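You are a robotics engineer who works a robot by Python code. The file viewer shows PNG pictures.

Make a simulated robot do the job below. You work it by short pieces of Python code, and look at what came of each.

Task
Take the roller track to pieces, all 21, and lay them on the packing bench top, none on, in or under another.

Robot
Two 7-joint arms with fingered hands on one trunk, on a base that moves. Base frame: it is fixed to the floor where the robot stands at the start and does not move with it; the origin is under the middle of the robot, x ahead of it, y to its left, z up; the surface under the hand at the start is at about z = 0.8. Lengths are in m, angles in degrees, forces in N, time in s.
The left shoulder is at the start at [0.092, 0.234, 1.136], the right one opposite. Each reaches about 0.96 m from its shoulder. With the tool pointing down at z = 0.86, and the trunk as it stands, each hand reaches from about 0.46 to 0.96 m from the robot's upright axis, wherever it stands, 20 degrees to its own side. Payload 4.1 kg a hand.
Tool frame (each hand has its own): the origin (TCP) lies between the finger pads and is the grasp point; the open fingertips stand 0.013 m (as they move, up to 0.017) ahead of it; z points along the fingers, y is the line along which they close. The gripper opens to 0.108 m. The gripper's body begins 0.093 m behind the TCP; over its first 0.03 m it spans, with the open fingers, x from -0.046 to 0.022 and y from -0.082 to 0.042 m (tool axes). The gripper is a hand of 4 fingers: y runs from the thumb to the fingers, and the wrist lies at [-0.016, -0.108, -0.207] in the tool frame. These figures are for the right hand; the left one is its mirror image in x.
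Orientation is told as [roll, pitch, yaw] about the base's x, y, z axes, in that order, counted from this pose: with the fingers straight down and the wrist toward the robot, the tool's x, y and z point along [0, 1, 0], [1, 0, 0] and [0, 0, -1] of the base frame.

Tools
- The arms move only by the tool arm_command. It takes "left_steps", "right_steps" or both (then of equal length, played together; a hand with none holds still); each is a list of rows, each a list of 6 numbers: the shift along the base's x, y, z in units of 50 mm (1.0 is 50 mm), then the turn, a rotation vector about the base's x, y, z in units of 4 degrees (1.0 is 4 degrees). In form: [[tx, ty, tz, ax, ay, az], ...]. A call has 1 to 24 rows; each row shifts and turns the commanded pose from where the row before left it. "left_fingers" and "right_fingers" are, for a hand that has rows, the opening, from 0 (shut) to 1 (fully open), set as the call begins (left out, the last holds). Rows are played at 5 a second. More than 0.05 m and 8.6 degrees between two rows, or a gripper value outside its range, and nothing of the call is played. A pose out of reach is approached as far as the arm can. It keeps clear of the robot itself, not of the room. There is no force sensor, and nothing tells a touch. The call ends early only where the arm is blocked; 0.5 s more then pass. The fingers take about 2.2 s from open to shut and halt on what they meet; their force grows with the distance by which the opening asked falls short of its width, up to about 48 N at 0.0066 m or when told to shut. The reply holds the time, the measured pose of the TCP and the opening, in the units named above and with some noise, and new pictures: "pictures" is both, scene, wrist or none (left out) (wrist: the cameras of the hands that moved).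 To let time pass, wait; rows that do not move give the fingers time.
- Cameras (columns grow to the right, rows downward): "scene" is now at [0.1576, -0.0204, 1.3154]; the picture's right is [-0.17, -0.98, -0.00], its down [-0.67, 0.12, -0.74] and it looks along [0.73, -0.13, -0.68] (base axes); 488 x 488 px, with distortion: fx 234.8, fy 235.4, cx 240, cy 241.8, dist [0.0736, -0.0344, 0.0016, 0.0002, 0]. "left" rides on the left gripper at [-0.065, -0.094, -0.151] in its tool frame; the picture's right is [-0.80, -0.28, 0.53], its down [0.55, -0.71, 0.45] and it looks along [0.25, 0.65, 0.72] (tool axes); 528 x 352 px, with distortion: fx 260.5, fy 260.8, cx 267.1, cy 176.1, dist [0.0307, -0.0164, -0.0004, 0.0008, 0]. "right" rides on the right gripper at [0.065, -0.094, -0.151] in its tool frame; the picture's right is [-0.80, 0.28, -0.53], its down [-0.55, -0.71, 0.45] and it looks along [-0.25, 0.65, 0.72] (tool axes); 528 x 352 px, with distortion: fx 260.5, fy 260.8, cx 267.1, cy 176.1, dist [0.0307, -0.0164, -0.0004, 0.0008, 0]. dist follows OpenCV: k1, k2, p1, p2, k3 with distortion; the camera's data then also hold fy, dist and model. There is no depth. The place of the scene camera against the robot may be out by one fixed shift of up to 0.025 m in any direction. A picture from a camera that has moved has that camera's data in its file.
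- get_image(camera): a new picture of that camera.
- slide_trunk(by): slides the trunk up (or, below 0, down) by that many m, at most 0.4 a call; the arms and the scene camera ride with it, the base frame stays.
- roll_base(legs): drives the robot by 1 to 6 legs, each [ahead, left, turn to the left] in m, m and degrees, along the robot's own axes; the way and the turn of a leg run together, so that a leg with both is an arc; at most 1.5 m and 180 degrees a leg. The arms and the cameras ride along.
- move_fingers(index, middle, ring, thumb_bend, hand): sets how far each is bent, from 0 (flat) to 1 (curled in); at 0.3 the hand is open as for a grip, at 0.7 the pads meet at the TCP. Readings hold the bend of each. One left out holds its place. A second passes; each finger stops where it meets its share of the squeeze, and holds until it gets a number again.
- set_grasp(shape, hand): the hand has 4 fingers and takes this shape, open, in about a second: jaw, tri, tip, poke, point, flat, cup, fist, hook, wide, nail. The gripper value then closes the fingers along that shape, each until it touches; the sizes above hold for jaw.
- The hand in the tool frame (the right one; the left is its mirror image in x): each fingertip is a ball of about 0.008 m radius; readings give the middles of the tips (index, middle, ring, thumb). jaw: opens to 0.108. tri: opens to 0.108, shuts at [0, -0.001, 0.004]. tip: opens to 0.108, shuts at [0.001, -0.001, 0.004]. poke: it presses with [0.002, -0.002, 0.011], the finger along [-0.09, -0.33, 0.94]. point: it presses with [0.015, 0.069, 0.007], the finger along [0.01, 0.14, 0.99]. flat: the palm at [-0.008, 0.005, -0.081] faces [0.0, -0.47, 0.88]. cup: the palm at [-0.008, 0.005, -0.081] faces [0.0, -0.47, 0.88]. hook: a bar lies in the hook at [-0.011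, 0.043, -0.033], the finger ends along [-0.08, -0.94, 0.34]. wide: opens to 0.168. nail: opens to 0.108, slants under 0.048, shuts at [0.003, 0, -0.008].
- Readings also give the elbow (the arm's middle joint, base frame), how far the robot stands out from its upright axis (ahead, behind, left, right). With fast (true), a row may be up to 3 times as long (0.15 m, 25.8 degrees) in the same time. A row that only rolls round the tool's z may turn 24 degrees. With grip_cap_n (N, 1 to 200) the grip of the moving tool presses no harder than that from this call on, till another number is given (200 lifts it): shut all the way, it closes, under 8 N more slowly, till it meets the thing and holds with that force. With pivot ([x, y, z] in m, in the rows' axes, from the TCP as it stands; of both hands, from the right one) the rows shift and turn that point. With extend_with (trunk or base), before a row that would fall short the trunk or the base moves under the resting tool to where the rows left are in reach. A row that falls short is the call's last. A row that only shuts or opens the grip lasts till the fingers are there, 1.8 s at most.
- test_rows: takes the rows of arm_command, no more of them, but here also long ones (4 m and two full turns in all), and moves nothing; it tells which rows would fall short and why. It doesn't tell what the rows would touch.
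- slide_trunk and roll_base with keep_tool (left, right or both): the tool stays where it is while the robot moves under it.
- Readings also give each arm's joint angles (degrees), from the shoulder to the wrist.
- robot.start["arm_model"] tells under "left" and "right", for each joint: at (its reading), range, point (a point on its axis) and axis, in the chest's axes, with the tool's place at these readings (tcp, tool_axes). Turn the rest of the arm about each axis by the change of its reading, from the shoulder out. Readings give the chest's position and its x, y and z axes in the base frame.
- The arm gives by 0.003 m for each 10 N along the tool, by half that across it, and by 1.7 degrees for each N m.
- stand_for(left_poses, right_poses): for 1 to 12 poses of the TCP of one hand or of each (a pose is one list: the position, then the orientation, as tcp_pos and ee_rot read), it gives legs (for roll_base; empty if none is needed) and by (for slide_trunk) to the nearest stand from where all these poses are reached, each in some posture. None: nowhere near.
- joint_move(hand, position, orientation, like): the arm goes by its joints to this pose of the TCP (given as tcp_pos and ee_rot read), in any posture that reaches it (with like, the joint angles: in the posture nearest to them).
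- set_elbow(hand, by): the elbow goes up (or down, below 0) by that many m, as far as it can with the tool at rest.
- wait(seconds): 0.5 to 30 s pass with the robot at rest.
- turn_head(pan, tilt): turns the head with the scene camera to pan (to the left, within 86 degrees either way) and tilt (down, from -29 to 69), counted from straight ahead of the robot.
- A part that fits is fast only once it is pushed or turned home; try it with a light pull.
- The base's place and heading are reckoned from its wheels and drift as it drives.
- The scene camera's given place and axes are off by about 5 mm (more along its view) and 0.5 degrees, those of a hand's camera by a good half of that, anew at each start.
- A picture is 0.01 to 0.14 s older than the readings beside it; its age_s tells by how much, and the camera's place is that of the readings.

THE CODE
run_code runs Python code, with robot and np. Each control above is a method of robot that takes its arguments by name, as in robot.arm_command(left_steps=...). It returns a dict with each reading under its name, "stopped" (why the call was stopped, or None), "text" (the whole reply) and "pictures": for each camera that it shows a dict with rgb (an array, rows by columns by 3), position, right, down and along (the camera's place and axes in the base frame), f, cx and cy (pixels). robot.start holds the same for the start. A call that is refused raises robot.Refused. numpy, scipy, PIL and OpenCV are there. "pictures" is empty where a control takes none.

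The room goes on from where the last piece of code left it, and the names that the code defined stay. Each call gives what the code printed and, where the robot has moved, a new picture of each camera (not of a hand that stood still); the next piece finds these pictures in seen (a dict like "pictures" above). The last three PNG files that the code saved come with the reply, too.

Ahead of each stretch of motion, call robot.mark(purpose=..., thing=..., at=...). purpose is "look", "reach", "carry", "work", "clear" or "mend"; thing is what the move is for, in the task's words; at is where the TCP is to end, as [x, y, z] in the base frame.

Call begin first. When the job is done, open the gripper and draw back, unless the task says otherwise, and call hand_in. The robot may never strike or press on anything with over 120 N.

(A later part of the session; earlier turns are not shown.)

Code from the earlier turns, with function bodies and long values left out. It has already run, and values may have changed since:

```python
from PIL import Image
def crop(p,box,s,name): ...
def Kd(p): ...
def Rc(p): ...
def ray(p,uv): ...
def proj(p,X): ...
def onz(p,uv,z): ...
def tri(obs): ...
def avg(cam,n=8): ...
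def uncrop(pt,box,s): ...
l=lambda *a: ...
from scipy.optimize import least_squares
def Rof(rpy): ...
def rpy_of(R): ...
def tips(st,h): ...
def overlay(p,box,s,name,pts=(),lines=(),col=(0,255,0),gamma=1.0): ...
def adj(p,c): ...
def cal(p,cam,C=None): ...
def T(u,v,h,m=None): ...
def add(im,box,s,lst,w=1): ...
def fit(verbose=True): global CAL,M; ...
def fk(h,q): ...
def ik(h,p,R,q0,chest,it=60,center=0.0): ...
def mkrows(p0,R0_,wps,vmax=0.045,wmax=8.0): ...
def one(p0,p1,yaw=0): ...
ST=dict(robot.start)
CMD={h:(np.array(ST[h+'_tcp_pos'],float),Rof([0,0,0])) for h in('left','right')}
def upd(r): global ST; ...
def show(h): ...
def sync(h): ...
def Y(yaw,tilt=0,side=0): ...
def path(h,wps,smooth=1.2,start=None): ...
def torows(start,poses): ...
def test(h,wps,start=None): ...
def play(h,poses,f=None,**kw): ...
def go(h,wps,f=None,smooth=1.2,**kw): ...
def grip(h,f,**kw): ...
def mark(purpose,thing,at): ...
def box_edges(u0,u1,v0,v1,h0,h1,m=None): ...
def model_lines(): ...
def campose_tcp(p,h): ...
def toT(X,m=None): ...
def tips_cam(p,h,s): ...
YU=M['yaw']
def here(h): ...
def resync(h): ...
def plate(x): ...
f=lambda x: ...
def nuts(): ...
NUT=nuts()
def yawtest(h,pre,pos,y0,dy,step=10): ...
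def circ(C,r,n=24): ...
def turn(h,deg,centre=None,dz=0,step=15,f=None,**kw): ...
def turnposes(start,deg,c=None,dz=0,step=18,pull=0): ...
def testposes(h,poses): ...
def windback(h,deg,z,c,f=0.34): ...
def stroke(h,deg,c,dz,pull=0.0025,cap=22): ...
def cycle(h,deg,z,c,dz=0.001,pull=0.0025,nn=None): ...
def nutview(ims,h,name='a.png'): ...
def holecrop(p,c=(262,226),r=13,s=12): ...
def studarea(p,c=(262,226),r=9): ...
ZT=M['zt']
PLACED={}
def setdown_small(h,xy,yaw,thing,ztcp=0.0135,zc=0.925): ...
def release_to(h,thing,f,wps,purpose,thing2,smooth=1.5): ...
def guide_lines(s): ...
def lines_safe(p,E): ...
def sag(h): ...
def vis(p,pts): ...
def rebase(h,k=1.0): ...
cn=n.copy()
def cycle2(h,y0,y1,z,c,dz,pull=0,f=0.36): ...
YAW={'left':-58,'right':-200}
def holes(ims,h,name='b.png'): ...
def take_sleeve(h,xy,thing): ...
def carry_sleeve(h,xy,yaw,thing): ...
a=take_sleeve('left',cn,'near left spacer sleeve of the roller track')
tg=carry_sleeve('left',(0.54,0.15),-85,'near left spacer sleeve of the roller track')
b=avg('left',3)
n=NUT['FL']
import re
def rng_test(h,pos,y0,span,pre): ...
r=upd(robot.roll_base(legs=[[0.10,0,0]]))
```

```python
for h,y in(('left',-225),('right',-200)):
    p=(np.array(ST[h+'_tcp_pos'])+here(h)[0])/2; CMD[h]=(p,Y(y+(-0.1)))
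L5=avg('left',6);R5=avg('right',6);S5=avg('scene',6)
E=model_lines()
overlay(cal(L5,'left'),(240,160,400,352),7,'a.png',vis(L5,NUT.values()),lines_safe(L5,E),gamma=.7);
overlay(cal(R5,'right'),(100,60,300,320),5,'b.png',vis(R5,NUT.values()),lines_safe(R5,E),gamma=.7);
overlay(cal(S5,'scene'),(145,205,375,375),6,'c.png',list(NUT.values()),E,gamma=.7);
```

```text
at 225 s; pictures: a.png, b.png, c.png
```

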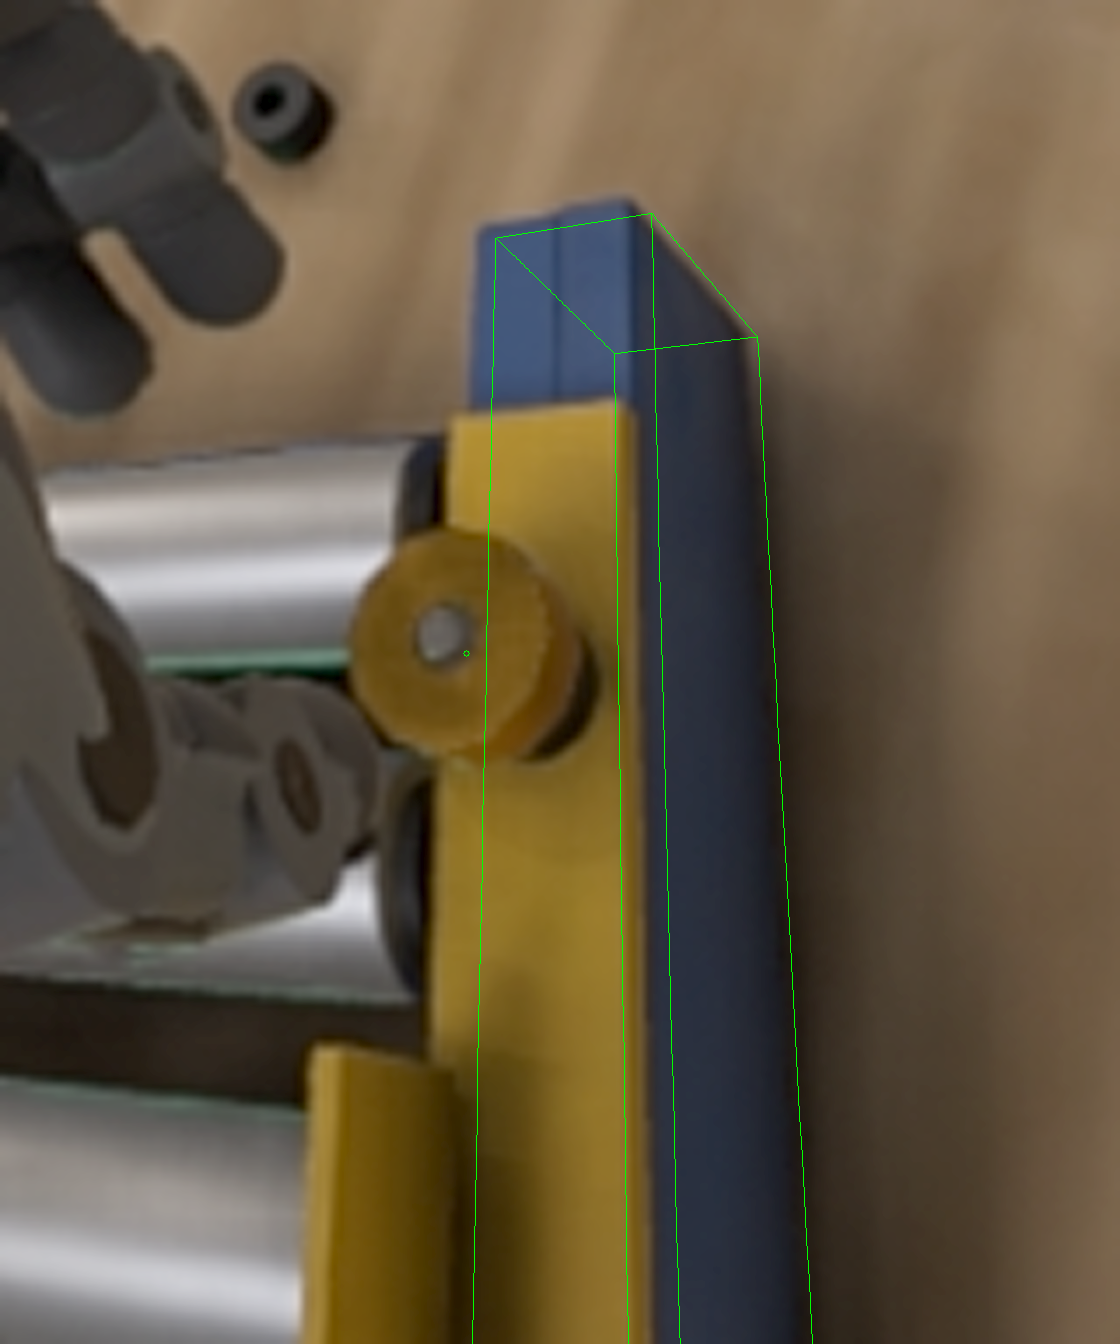

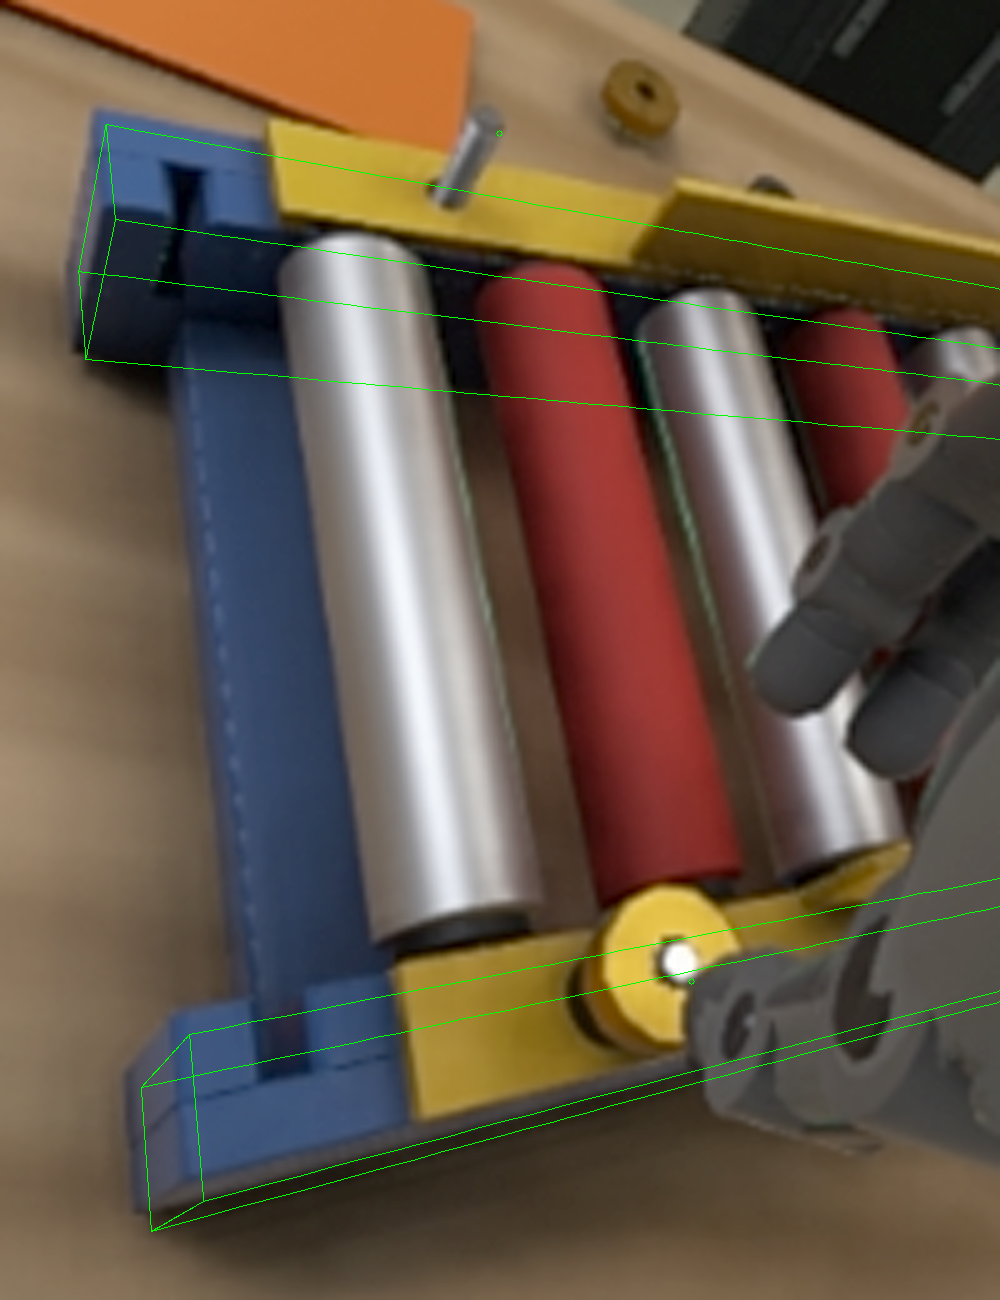

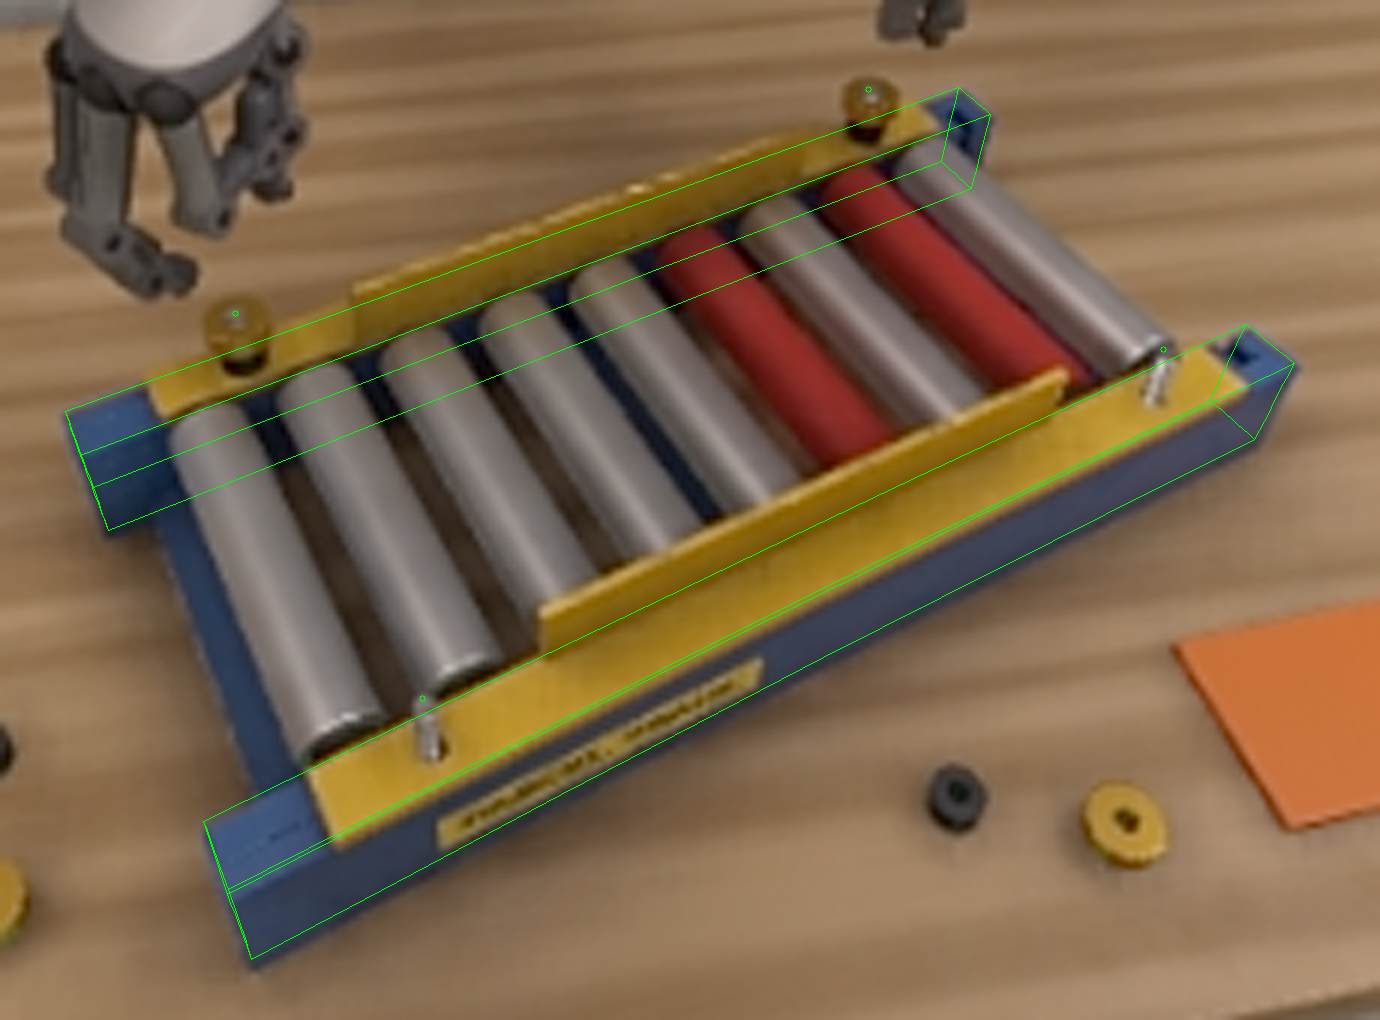

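```python
def refit(obs,dz=False):
    global M,NUT,YU
    def res(x):
        m=dict(M); m['cx'],m['cy'],m['yaw']=x[:3]
        if dz: m['zt']=x[3]
        r=[]
        for p,cam,box,s,lst in obs:
            c=cal(p,cam)
            for e,pt in lst: r+=list(proj(c,T(*eval(e,{},m),m))-uncrop(pt,box,s))
        return np.array(r)
    x0=[M['cx'],M['cy'],M['yaw']]+([M['zt']] if dz else [])
    s_=least_squares(res,x0,x_scale=[.001,.001,.2]+([.001] if dz else [])); print('shift',(s_.x-x0).round(4),'res',s_.fun.round(1))
    M=dict(M); M['cx'],M['cy'],M['yaw']=s_.x[:3]; NUT=nuts(); YU=M['yaw']
refit([(L5,'left',(240,160),7,[('-uk,vk,hk',(440,633)),('-L,Wi,H',(478,226)),('-L,Wo,H',(628,198)),('-Ls,Wi,H+ts',(453,416)),('-Ls,Wo,H+ts',(618,400))]),
 (R5,'right',(100,60),5,[('uk,vk,hk',(680,961)),('uk,-vk,hk',(488,117)),('L,-Wo,H',(95,108)),('L,Wi,H',(174,1015)),('L,Wo,H',(187,1181)),('L,Wo,0',(137,1213)),('Ls,Wo,H+ts',(418,1116))]),
 (S5,'scene',(145,205),6,[('-uk,vk,hk',(235,317)),('uk,vk,hk',(870,94)),('-L,-Wo,0',(255,968)),('L,-Wo,H',(1299,368))])])
print(NUT)
n=NUT['FL']
for y0,y1 in((-260,-55),(-255,40),(-240,60),(-225,75),(-210,90)):
    ys=list(np.linspace(y0,y1,6))+list(np.linspace(y1,y0,6)[1:])+list(np.linspace(y0,y1,6)[1:])+list(np.linspace(y1,y0,6)[1:])
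    print(y0,y1,test('left',[(n+[0,0,.03],Y(y0))]+[(n,Y(y)) for y in ys])[:160])
```

```text
shift [-0.003  -0.0015 -0.0353] res [ 0.3  3.6 -0.1  2.5  0.5  3.  -0.3  3.1 -0.2  3.   0.9  0.3  1.3  0.7
  1.5  0.7  2.  -0.3  2.1 -0.5  1.9 -0.2  2.6 -0.   0.6  0.1  0.6 -0.2
  0.1 -0.   0.4  0. ]
{'NL': array([ 0.48154074, -0.0136231 ,  0.89200642]), 'FL': array([0.66417163, 0.04758537, 0.89200642]), 'NR': array([ 0.58380649, -0.31875874,  0.89200642]), 'FR': array([ 0.76643738, -0.25755027,  0.89200642])}
-260 -55 every row is in reach
-255 40 left hand would fall short: row 6, 7, 8, 9, 16, 17, 18, 19 (row 6: joint 3, 5 at its end (1 is at the shoulder); short by 0.002 m and 23.0 degrees; another post
-240 60 left hand would fall short: row 6, 7, 8, 9, 16, 17, 18, 19 (row 6: joint 3, 5 at its end (1 is at the shoulder); short by 0.001 m and 42.0 degrees; another post
-225 75 left hand would fall short: row 6, 7, 8, 9, 16, 17, 18, 19 (row 6: joint 3, 5 at its end (1 is at the shoulder); short by 0.001 m and 57.0 degrees; another post
-210 90 left hand would fall short: row 5, 6, 7, 8, 9, 10, 15, 16, 17, 18, 19, 20 (row 5: joint 3, 5 at its end (1 is at the shoulder); short by 0.002 m and 13.0 degree
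at 225 s; pictures: scene
```

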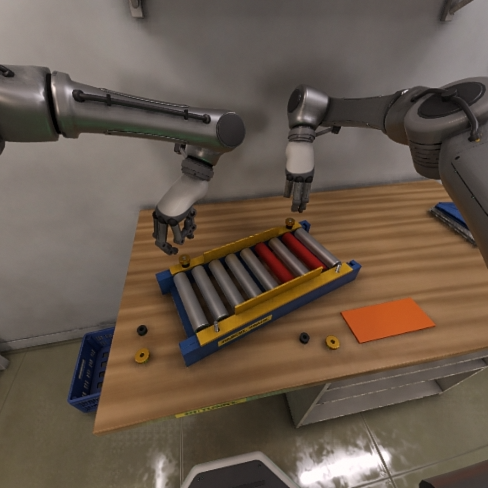

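```python
def shiftfit(p,cam,box,s,lst,free=(0,1,2)):
    c=cal(p,cam); X=np.array([T(*eval(e,{},M)) for e,pt in lst]); uv=np.array([uncrop(pt,box,s) for e,pt in lst])
    def full(x):
        d=np.zeros(3); d[list(free)]=x; return d
    s_=least_squares(lambda x:(proj(c,X+full(x))-uv).ravel(),np.zeros(len(free)),x_scale=.001)
    print((full(s_.x)*1000).round(1),s_.fun.round(1)); return full(s_.x)
oL=(L5,'left',(240,160),7,[('-uk,vk,hk',(440,633)),('-L,Wi,H',(478,226)),('-L,Wo,H',(628,198)),('-Ls,Wi,H+ts',(453,416)),('-Ls,Wo,H+ts',(618,400)),('-Lf,vf,hf',(324,1046))])
oR=(R5,'right',(100,60),5,[('uk,vk,hk',(680,961)),('uk,-vk,hk',(488,117)),('L,-Wo,H',(95,108)),('L,Wi,H',(174,1015)),('L,Wo,H',(187,1181)),('L,Wo,0',(137,1213)),('Ls,Wo,H+ts',(418,1116))])
dL=shiftfit(*oL); dL2=shiftfit(*oL,free=(0,1)); dR=shiftfit(*oR); dR2=shiftfit(*oR,free=(0,1))
print(campose_tcp(L5,'left')[0],ST['left_tcp_pos'],campose_tcp(R5,'right')[0],ST['right_tcp_pos'])
print(rpy_of(campose_tcp(L5,'left')[1]),rpy_of(campose_tcp(R5,'right')[1]))
```

```text
[-1.   3.   0.1] [ 0.3 -0.2 -0.1 -0.1  0.4  0.3 -0.2  0.1 -0.3 -0.1 -0.2  0. ]
[-1.1  3.   0. ] [ 0.3 -0.2 -0.1 -0.1  0.4  0.3 -0.2  0.1 -0.3 -0.1 -0.2 -0. ]
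[ 0.4 -1.6  0.5] [-0.5  0.3  0.   0.  -0.2 -0.1 -0.1 -0.2 -0.1 -0.2 -0.   0.   0.8  0.2]
[ 0.2 -1.5  0. ] [-0.7  0.3 -0.   0.3 -0.1  0.2 -0.1 -0.3 -0.  -0.3 -0.  -0.   0.8  0.1]
[0.66410748 0.05004261 0.94970903] [0.6646, 0.046, 0.9505] [ 0.76362081 -0.26789576  0.952543  ] [0.7629, -0.2676, 0.9536]
[-1.91419741e-03 -1.28505165e-01  1.34799756e+02] [1.13575861e-01 1.73471110e-02 1.60197519e+02]
at 225 s; pictures: none, as the robot has not moved
```

```python
CMD['left']=(np.array([0.6652,0.0470,0.950]),CMD['left'][1]); CMD['right']=(np.array([0.7634,-0.2664,0.953]),CMD['right'][1])
best=None
for y0,y1 in((-280,-50),(-275,-50),(-270,-50),(-270,-55),(-265,-50),(-265,-55),(-260,-55)):
    ys=list(np.linspace(y0,y1,6))+list(np.linspace(y1,y0,6)[1:])+list(np.linspace(y0,y1,6)[1:])+list(np.linspace(y1,y0,6)[1:])
    t=test('left',[(n+[0,0,.03],Y(y0))]+[(n,Y(y)) for y in ys]); print(y0,y1,t[:130])
    if best is None and t.startswith('every'): best=(y0+2,y1-3)
print(best); y0,y1=best
mark('reach','far left nut of the roller track',n+[0,0,.018])
go('left',[(n+[0,0,.022],Y(y0),.02),(n+[0,0,.018],Y(y0),.01)],f=0.41); show('left'); print(sag('left'),ST['left_fingertips'])
b=avg('left',5)
overlay(cal(b,'left'),(220,170,340,290),8,'a.png',[n],gamma=.6);
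```

```text
-280 -50 left hand would fall short: row 1, 2, 3, 12, 13 (row 1: joint 6, 7 at its end (1 is at the shoulder); short by 0.008 m and 16.0 de
-275 -50 left hand would fall short: row 1, 2, 3, 12, 22 (row 1: joint 6, 7 at its end (1 is at the shoulder); short by 0.005 m and 10.0 de
-270 -50 left hand would fall short: row 1, 2, 12, 22 (row 1: joint 6, 7 at its end (1 is at the shoulder); short by 0.003 m and 5.0 degree
-270 -55 left hand would fall short: row 1, 2, 12, 22 (row 1: joint 6, 7 at its end (1 is at the shoulder); short by 0.003 m and 5.0 degree
-265 -50 every row is in reach
-265 -55 every row is in reach
-260 -55 every row is in reach
(-263, -53)
left t 226.9 pos [0.6642, 0.0481, 0.9074] rot [-0.1, -0.3, 97.0] w 0.042 bend [0.54, 0.53, 0.95, 0.55] q [100.1, 28.9, -90.6, 103.0, 104.6, -108.8, -171.7] | cmd [0.6642 0.0476 0.91  ] [ 0.  0. 97.] stopped None
[ 7.34379510e-05 -8.66217053e-04  2.04581207e-03] [[-0.0087, 0.0289, 0.0048], [0.0097, 0.0302, 0.0041], [0.0279, -0.0074, -0.0597], [0.0028, -0.0309, 0.003]]
at 227 s; pictures: scene, left, a.png
```

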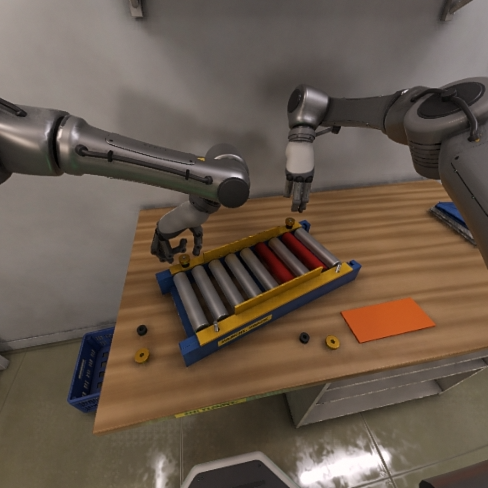

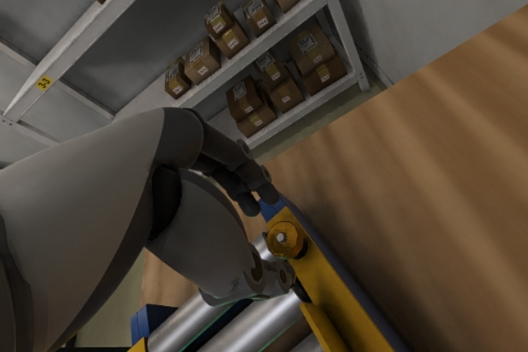

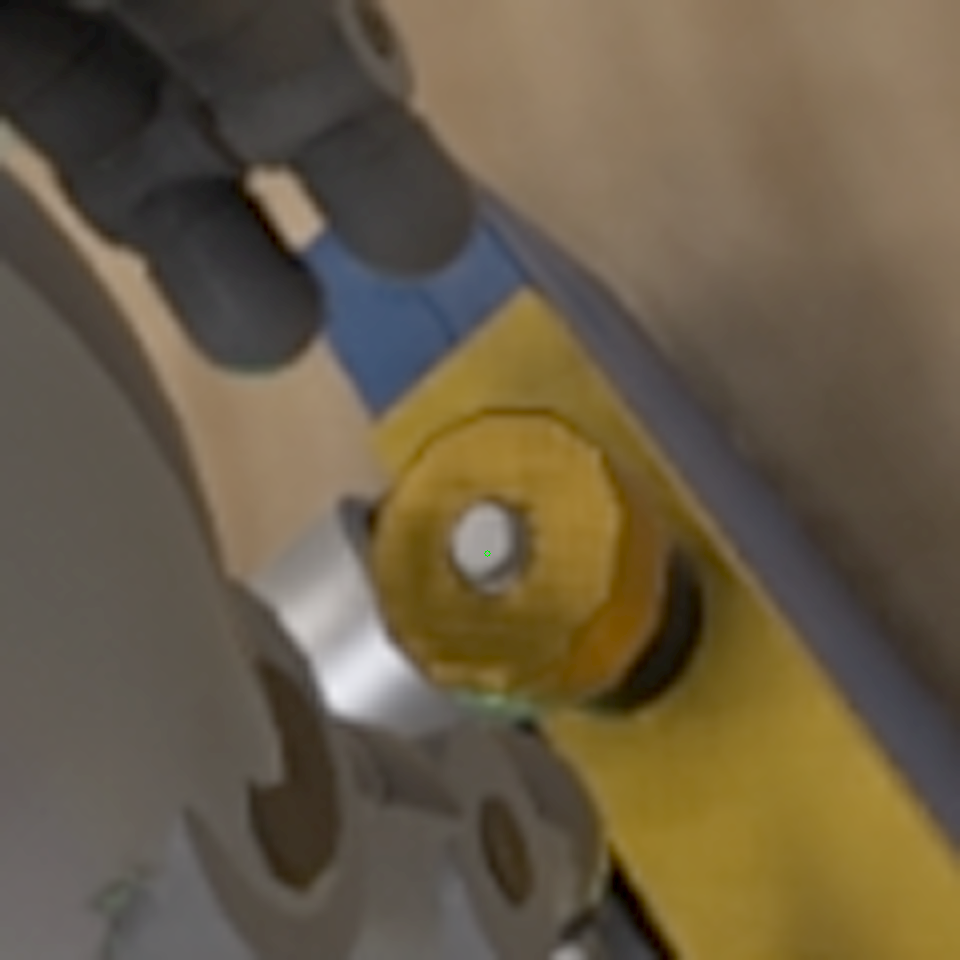

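```python
print(rebase('left',0.8))
cn=n.copy(); g=np.array([cn[0],cn[1],0.8910])
mark('reach','far left nut of the roller track',g)
go('left',[(g,None,.008)],f=0.35); show('left'); d=sag('left'); print(d)
if np.abs(d).max()>0.003: raise RuntimeError('off')
mark('work','far left nut of the roller track',g)
stroke('left',y1-y0,None,0.0006,pull=0); show('left'); print(ST['left_fingertips'],sag('left'))
YAW['left']=y1; tot=y1-y0; a=avg('left',4); hist=[a]
if not 0.015<ST['left_gripper_width']<0.023: raise RuntimeError('grip')
for i in range(2):
    b,a=cycle2('left',y0,y1,0.8912+tot/360*.001,cn,0.0006,f=0.35); tot+=y1-y0
nutview([b,a],'left'); holes(hist,'left')
overlay(cal(avg('scene',3),'scene'),(145,205,375,375),5,'c.png',[],model_lines(),gamma=.7);
```

```text
[ 0.1 -0.9  2. ]
left t 228.0 pos [0.664, 0.0483, 0.891] rot [-0.1, -0.4, 97.0] w 0.0367 bend [0.56, 0.56, 0.95, 0.57] q [98.6, 28.2, -91.4, 102.7, 103.0, -108.0, -171.3] | cmd [0.6642 0.0476 0.891 ] [ 0.  0. 97.] stopped None
[-0.00053002 -0.00135253 -0.00063278]
left t 231.9 pos [0.665, 0.0486, 0.8915] rot [-0.3, -0.5, -52.9] w 0.016 bend [0.65, 0.65, 1.0, 0.61] q [133.8, 30.2, -143.8, 122.0, 155.2, 15.1, -14.6] | cmd [0.6642 0.0476 0.8916] [  0.   0. -53.] stopped None
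[[-0.0101, 0.0139, 0.0035], [0.0102, 0.0148, 0.0036], [0.0264, -0.004, -0.0713], [0.0003, -0.0195, 0.0032]] [-0.00104011 -0.00068003 -0.00050818]
 back: sag [ 0.4 -0.7  0. ] w 0.0384 | end: sag [-1.  -0.5  0.5] w 0.0161 z 0.8918 q [133.6, 30.1, -143.7, 121.8, 155.3, 14.9, -15.1]
 back: sag [-0.1 -2.   0.7] w 0.0388 | end: sag [-1.8 -0.2  0.2] w 0.0172 z 0.8924 q [133.5, 30.2, -143.3, 121.5, 157.1, 14.4, -16.4]
at 248 s; pictures: scene, left, a.png, b.png, c.png
```

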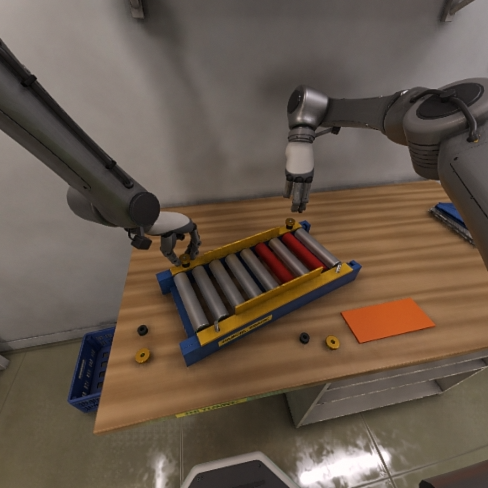

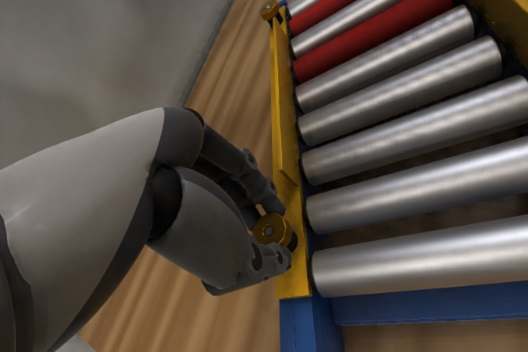

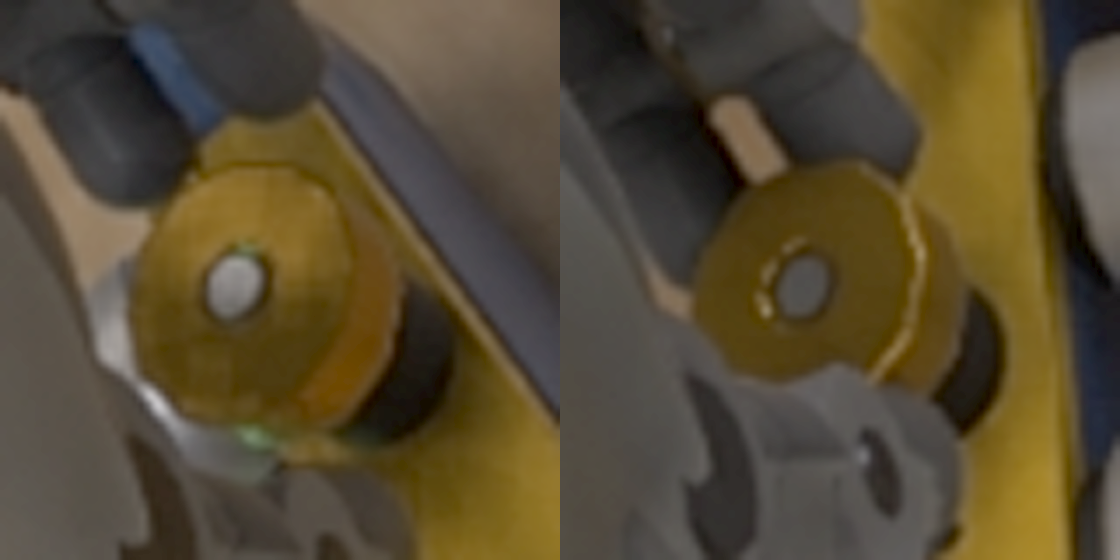

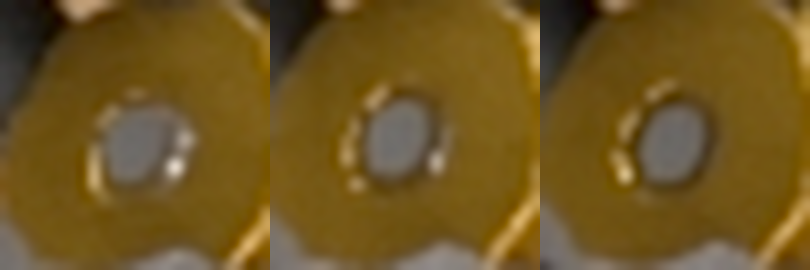

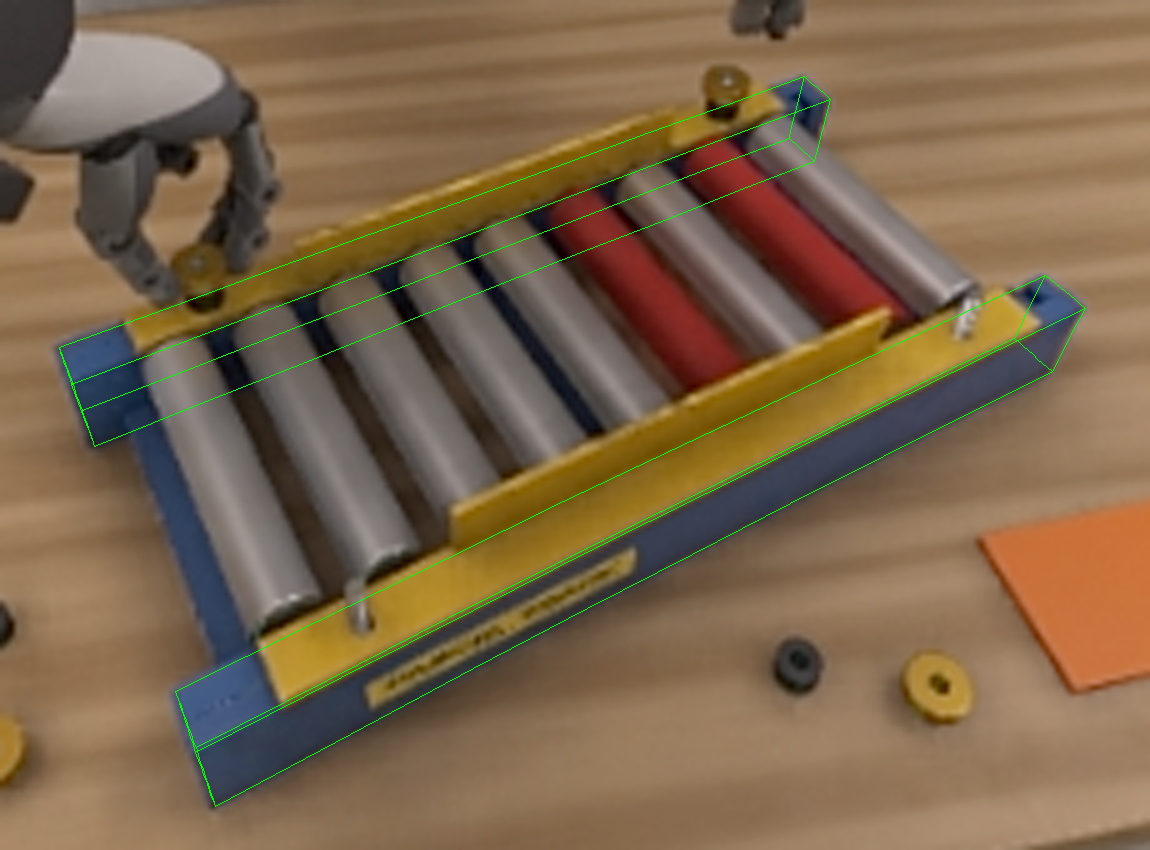

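```python
bs=[]
for i in range(4):
    b,a=cycle2('left',y0,y1,0.8915+tot/360*.001,cn,0.0006,f=0.35); tot+=y1-y0; bs.append(b)
print(tot)
nutview([b,a],'left'); holes(hist[-5:],'left'); holes(bs,'left','c.png')
```

```text
back: sag [ 0.1 -0.1  0.4] w 0.0399 | end: sag [-2.1  1.1  0.5] w 0.0181 z 0.8923 q [133.7, 30.3, -143.2, 121.5, 157.9, 14.3, -17.2]
 back: sag [-0.   1.2  1.4] w 0.0392 | end: sag [-1.8 -0.7  0.9] w 0.0187 z 0.8933 q [134.0, 29.7, -144.0, 121.8, 155.2, 15.0, -14.0]
 back: sag [-0.4  1.6  0.6] w 0.0391 | end: sag [-1.   0.1  2.6] w 0.0197 z 0.8921 q [133.9, 29.7, -144.0, 121.9, 154.5, 15.0, -13.7]
 back: sag [-0.4  0.2  1.9] w 0.0366 | end: sag [-1.  -1.   1.2] w 0.0179 z 0.8942 q [134.3, 29.2, -144.6, 122.2, 153.8, 15.8, -12.3]
1470
at 280 s; pictures: scene, a.png, b.png, c.png
```

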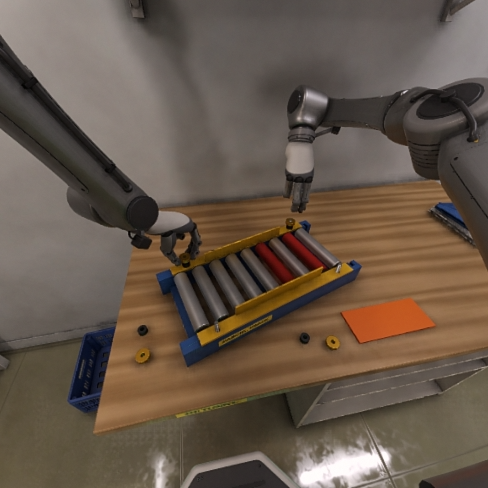

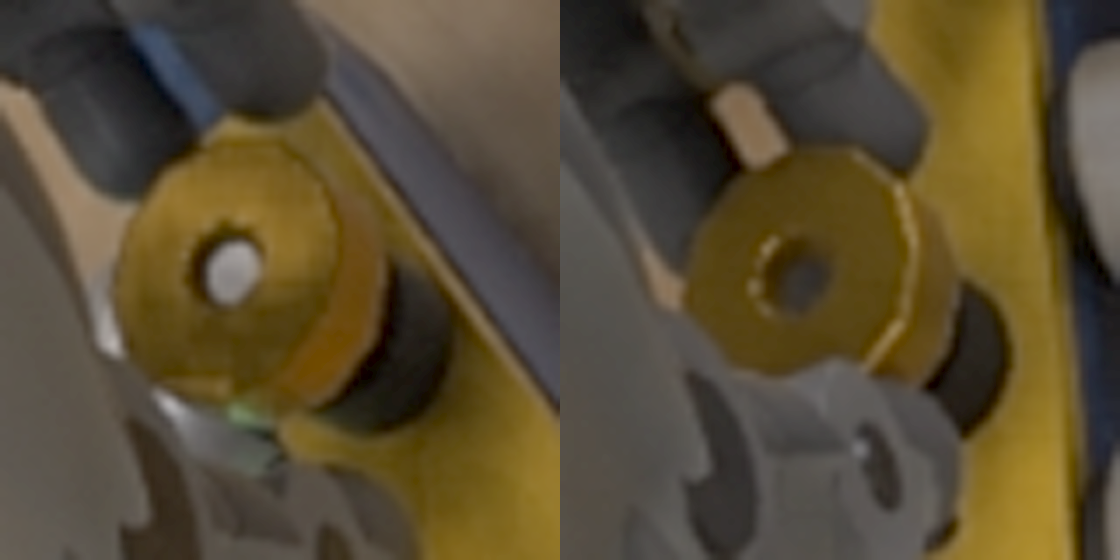

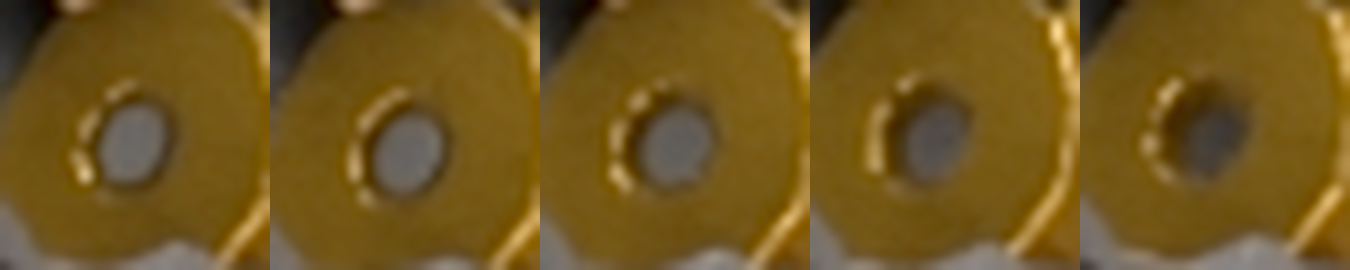

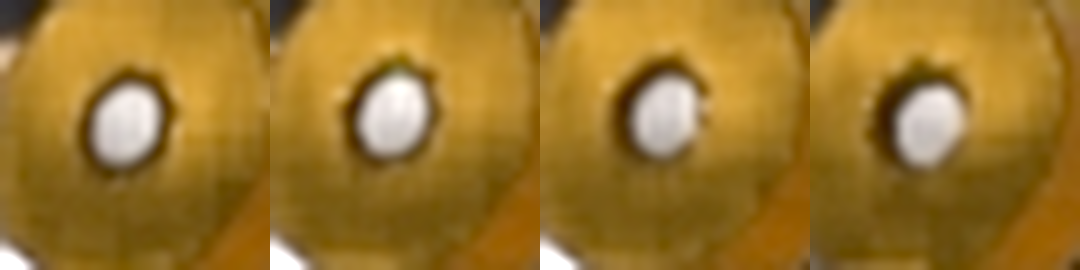

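```python
b,a=cycle2('left',y0,y1,0.8918+tot/360*.001,cn,0.0006,pull=0.005,f=0.35); tot+=y1-y0
print(ST['left_fingertips'])
nutview([b,a],'left')
overlay(cal(avg('scene',3),'scene'),(145,215,245,315),8,'c.png',[],model_lines(),gamma=.7);
```

```text
back: sag [0.5 0.3 1.2] w 0.0394 | end: sag [-1.3 -1.6  3. ] w 0.0181 z 0.8981 q [134.4, 30.8, -143.6, 122.0, 155.8, 14.1, -15.5]
[[-0.0089, 0.0185, 0.0046], [0.0116, 0.0132, 0.0017], [0.0279, -0.0051, -0.0707], [0.0009, -0.0178, 0.0033]]
at 288 s; pictures: scene, left, a.png, c.png
```

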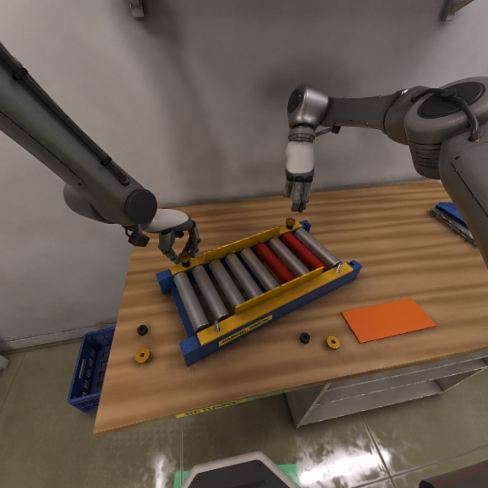

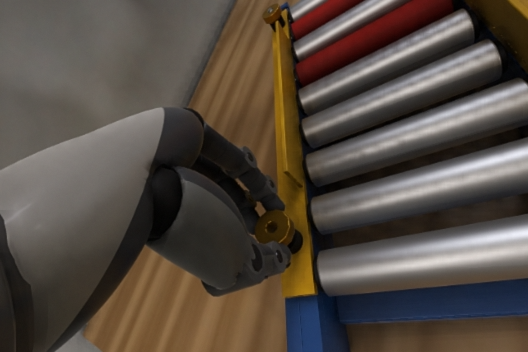

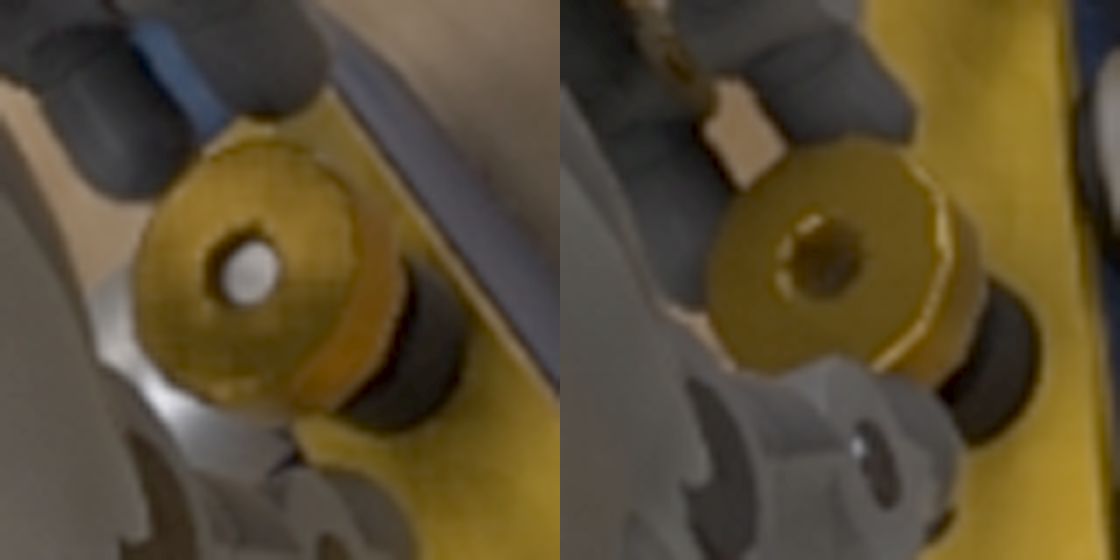

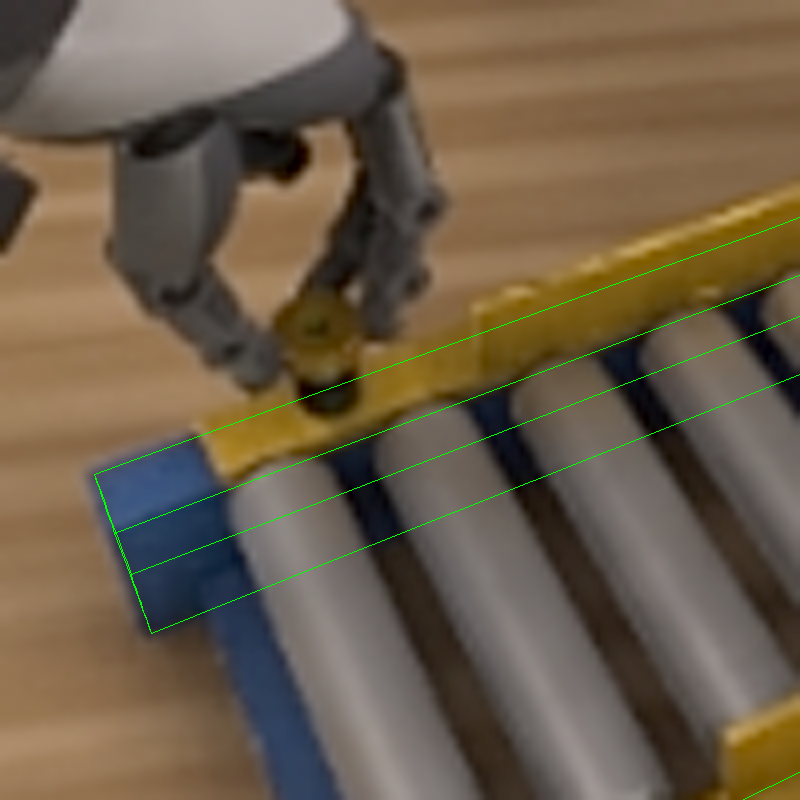

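```python
p0=CMD['left'][0].copy()
mark('carry','far left nut of the roller track',p0+[0,0,.012])
go('left',[(p0+[0,0,.012],None,.004)]); show('left'); print(ST['left_fingertips'])
b=avg('left',4); nutview([a,b],'left')
```

```text
left t 289.7 pos [0.6642, 0.047, 0.912] rot [0.2, -0.2, -53.4] w 0.0181 bend [0.62, 0.68, 1.0, 0.62] q [136.0, 31.5, -143.2, 122.3, 155.5, 12.4, -14.8] | cmd [0.6642 0.0476 0.9135] [  0.   0. -53.] stopped None
[[-0.0106, 0.0173, 0.0042], [0.0116, 0.0132, 0.0017], [0.0279, -0.0051, -0.0707], [0.0005, -0.0172, 0.0031]]
at 290 s; pictures: scene, left, a.png
```

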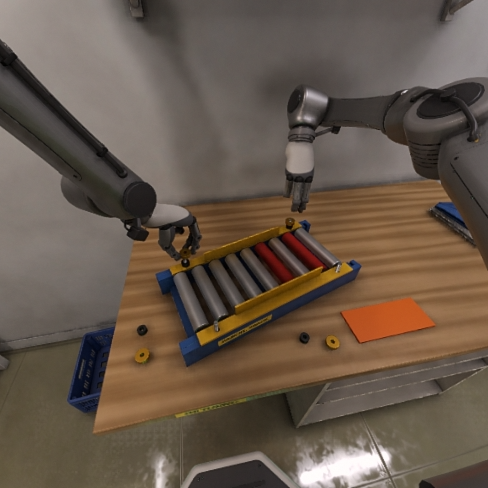

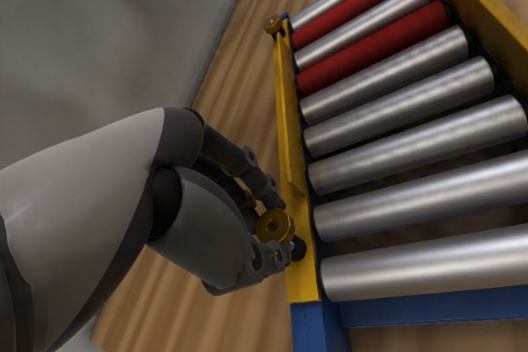

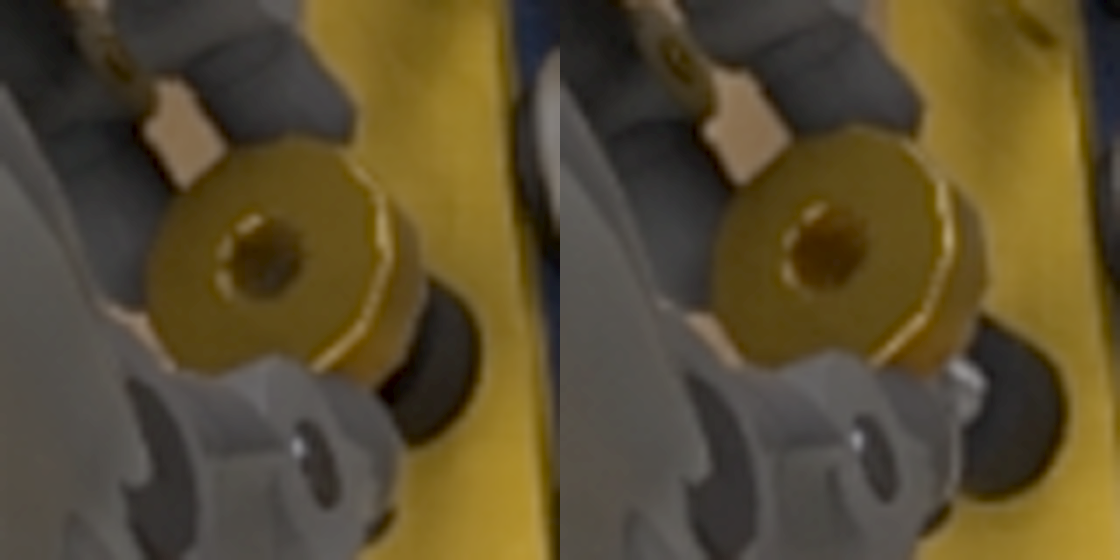

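```python
def carry_nut(h,xy,yaw,thing):
    p0=CMD[h][0]; tg=np.array([xy[0],xy[1],ZT+0.013])
    wp=[([p0[0],p0[1],.925],None,.02),([xy[0],xy[1],.925],Y(yaw)),(tg+[0,0,.015],Y(yaw),.04),(tg,Y(yaw),.008)]
    ps_=path(h,wp,smooth=1.5); t=testposes(h,ps_)
    if not t.startswith('every'): print(t); raise RuntimeError(t)
    mark('carry',thing,tg); play(h,ps_); show(h); return tg
tg=carry_nut('left',(0.73,0.14),-75,'far left nut of the roller track'); PLACED['nut FL']=tg
a=avg('left',3)
sp=np.array([cn[0],cn[1],0.8778])
if abs(ST['left_tcp_pos'][2]-tg[2])<0.003 and ST['left_gripper_width']>0.014:
    release_to('left','far left nut of the roller track',0.35,[(tg+[0,0,.03],None,.02),(tg+[0.0,-0.01,.10],None),(sp+[0,0,.047],Y(-118)),(sp+[0,0,.032],None,.02)],'reach','far left spacer sleeve of the roller track')
    b=avg('left',4); print(sag('left'))
    Image.fromarray(np.hstack([overlay(a,(225,180,335,290),7,None,gamma=.6),overlay(cal(b,'left'),(225,180,335,290),7,None,[n,n-[0,0,.015]],gamma=.6)])).save('a.png')
```

```text
left t 292.7 pos [0.7295, 0.1401, 0.818] rot [0.1, -0.2, -75.2] w 0.0194 bend [0.62, 0.67, 1.0, 0.62] q [100.3, 54.6, -116.7, 104.1, 131.4, -19.2, -40.3] | cmd [0.73 0.14 0.82] [  0.   0. -75.] stopped None
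left t 296.9 pos [0.6635, 0.0479, 0.9091] rot [0.0, -0.1, -118.1] w 0.0377 bend [0.55, 0.56, 0.95, 0.56] q [98.8, 49.6, -94.3, 101.1, 139.3, -53.1, -67.4] | cmd [0.6642 0.0476 0.9098] [   0.    0. -118.] stopped None
[0.00076192 0.00087047 0.00054587]
at 297 s; pictures: scene, left, a.png
```

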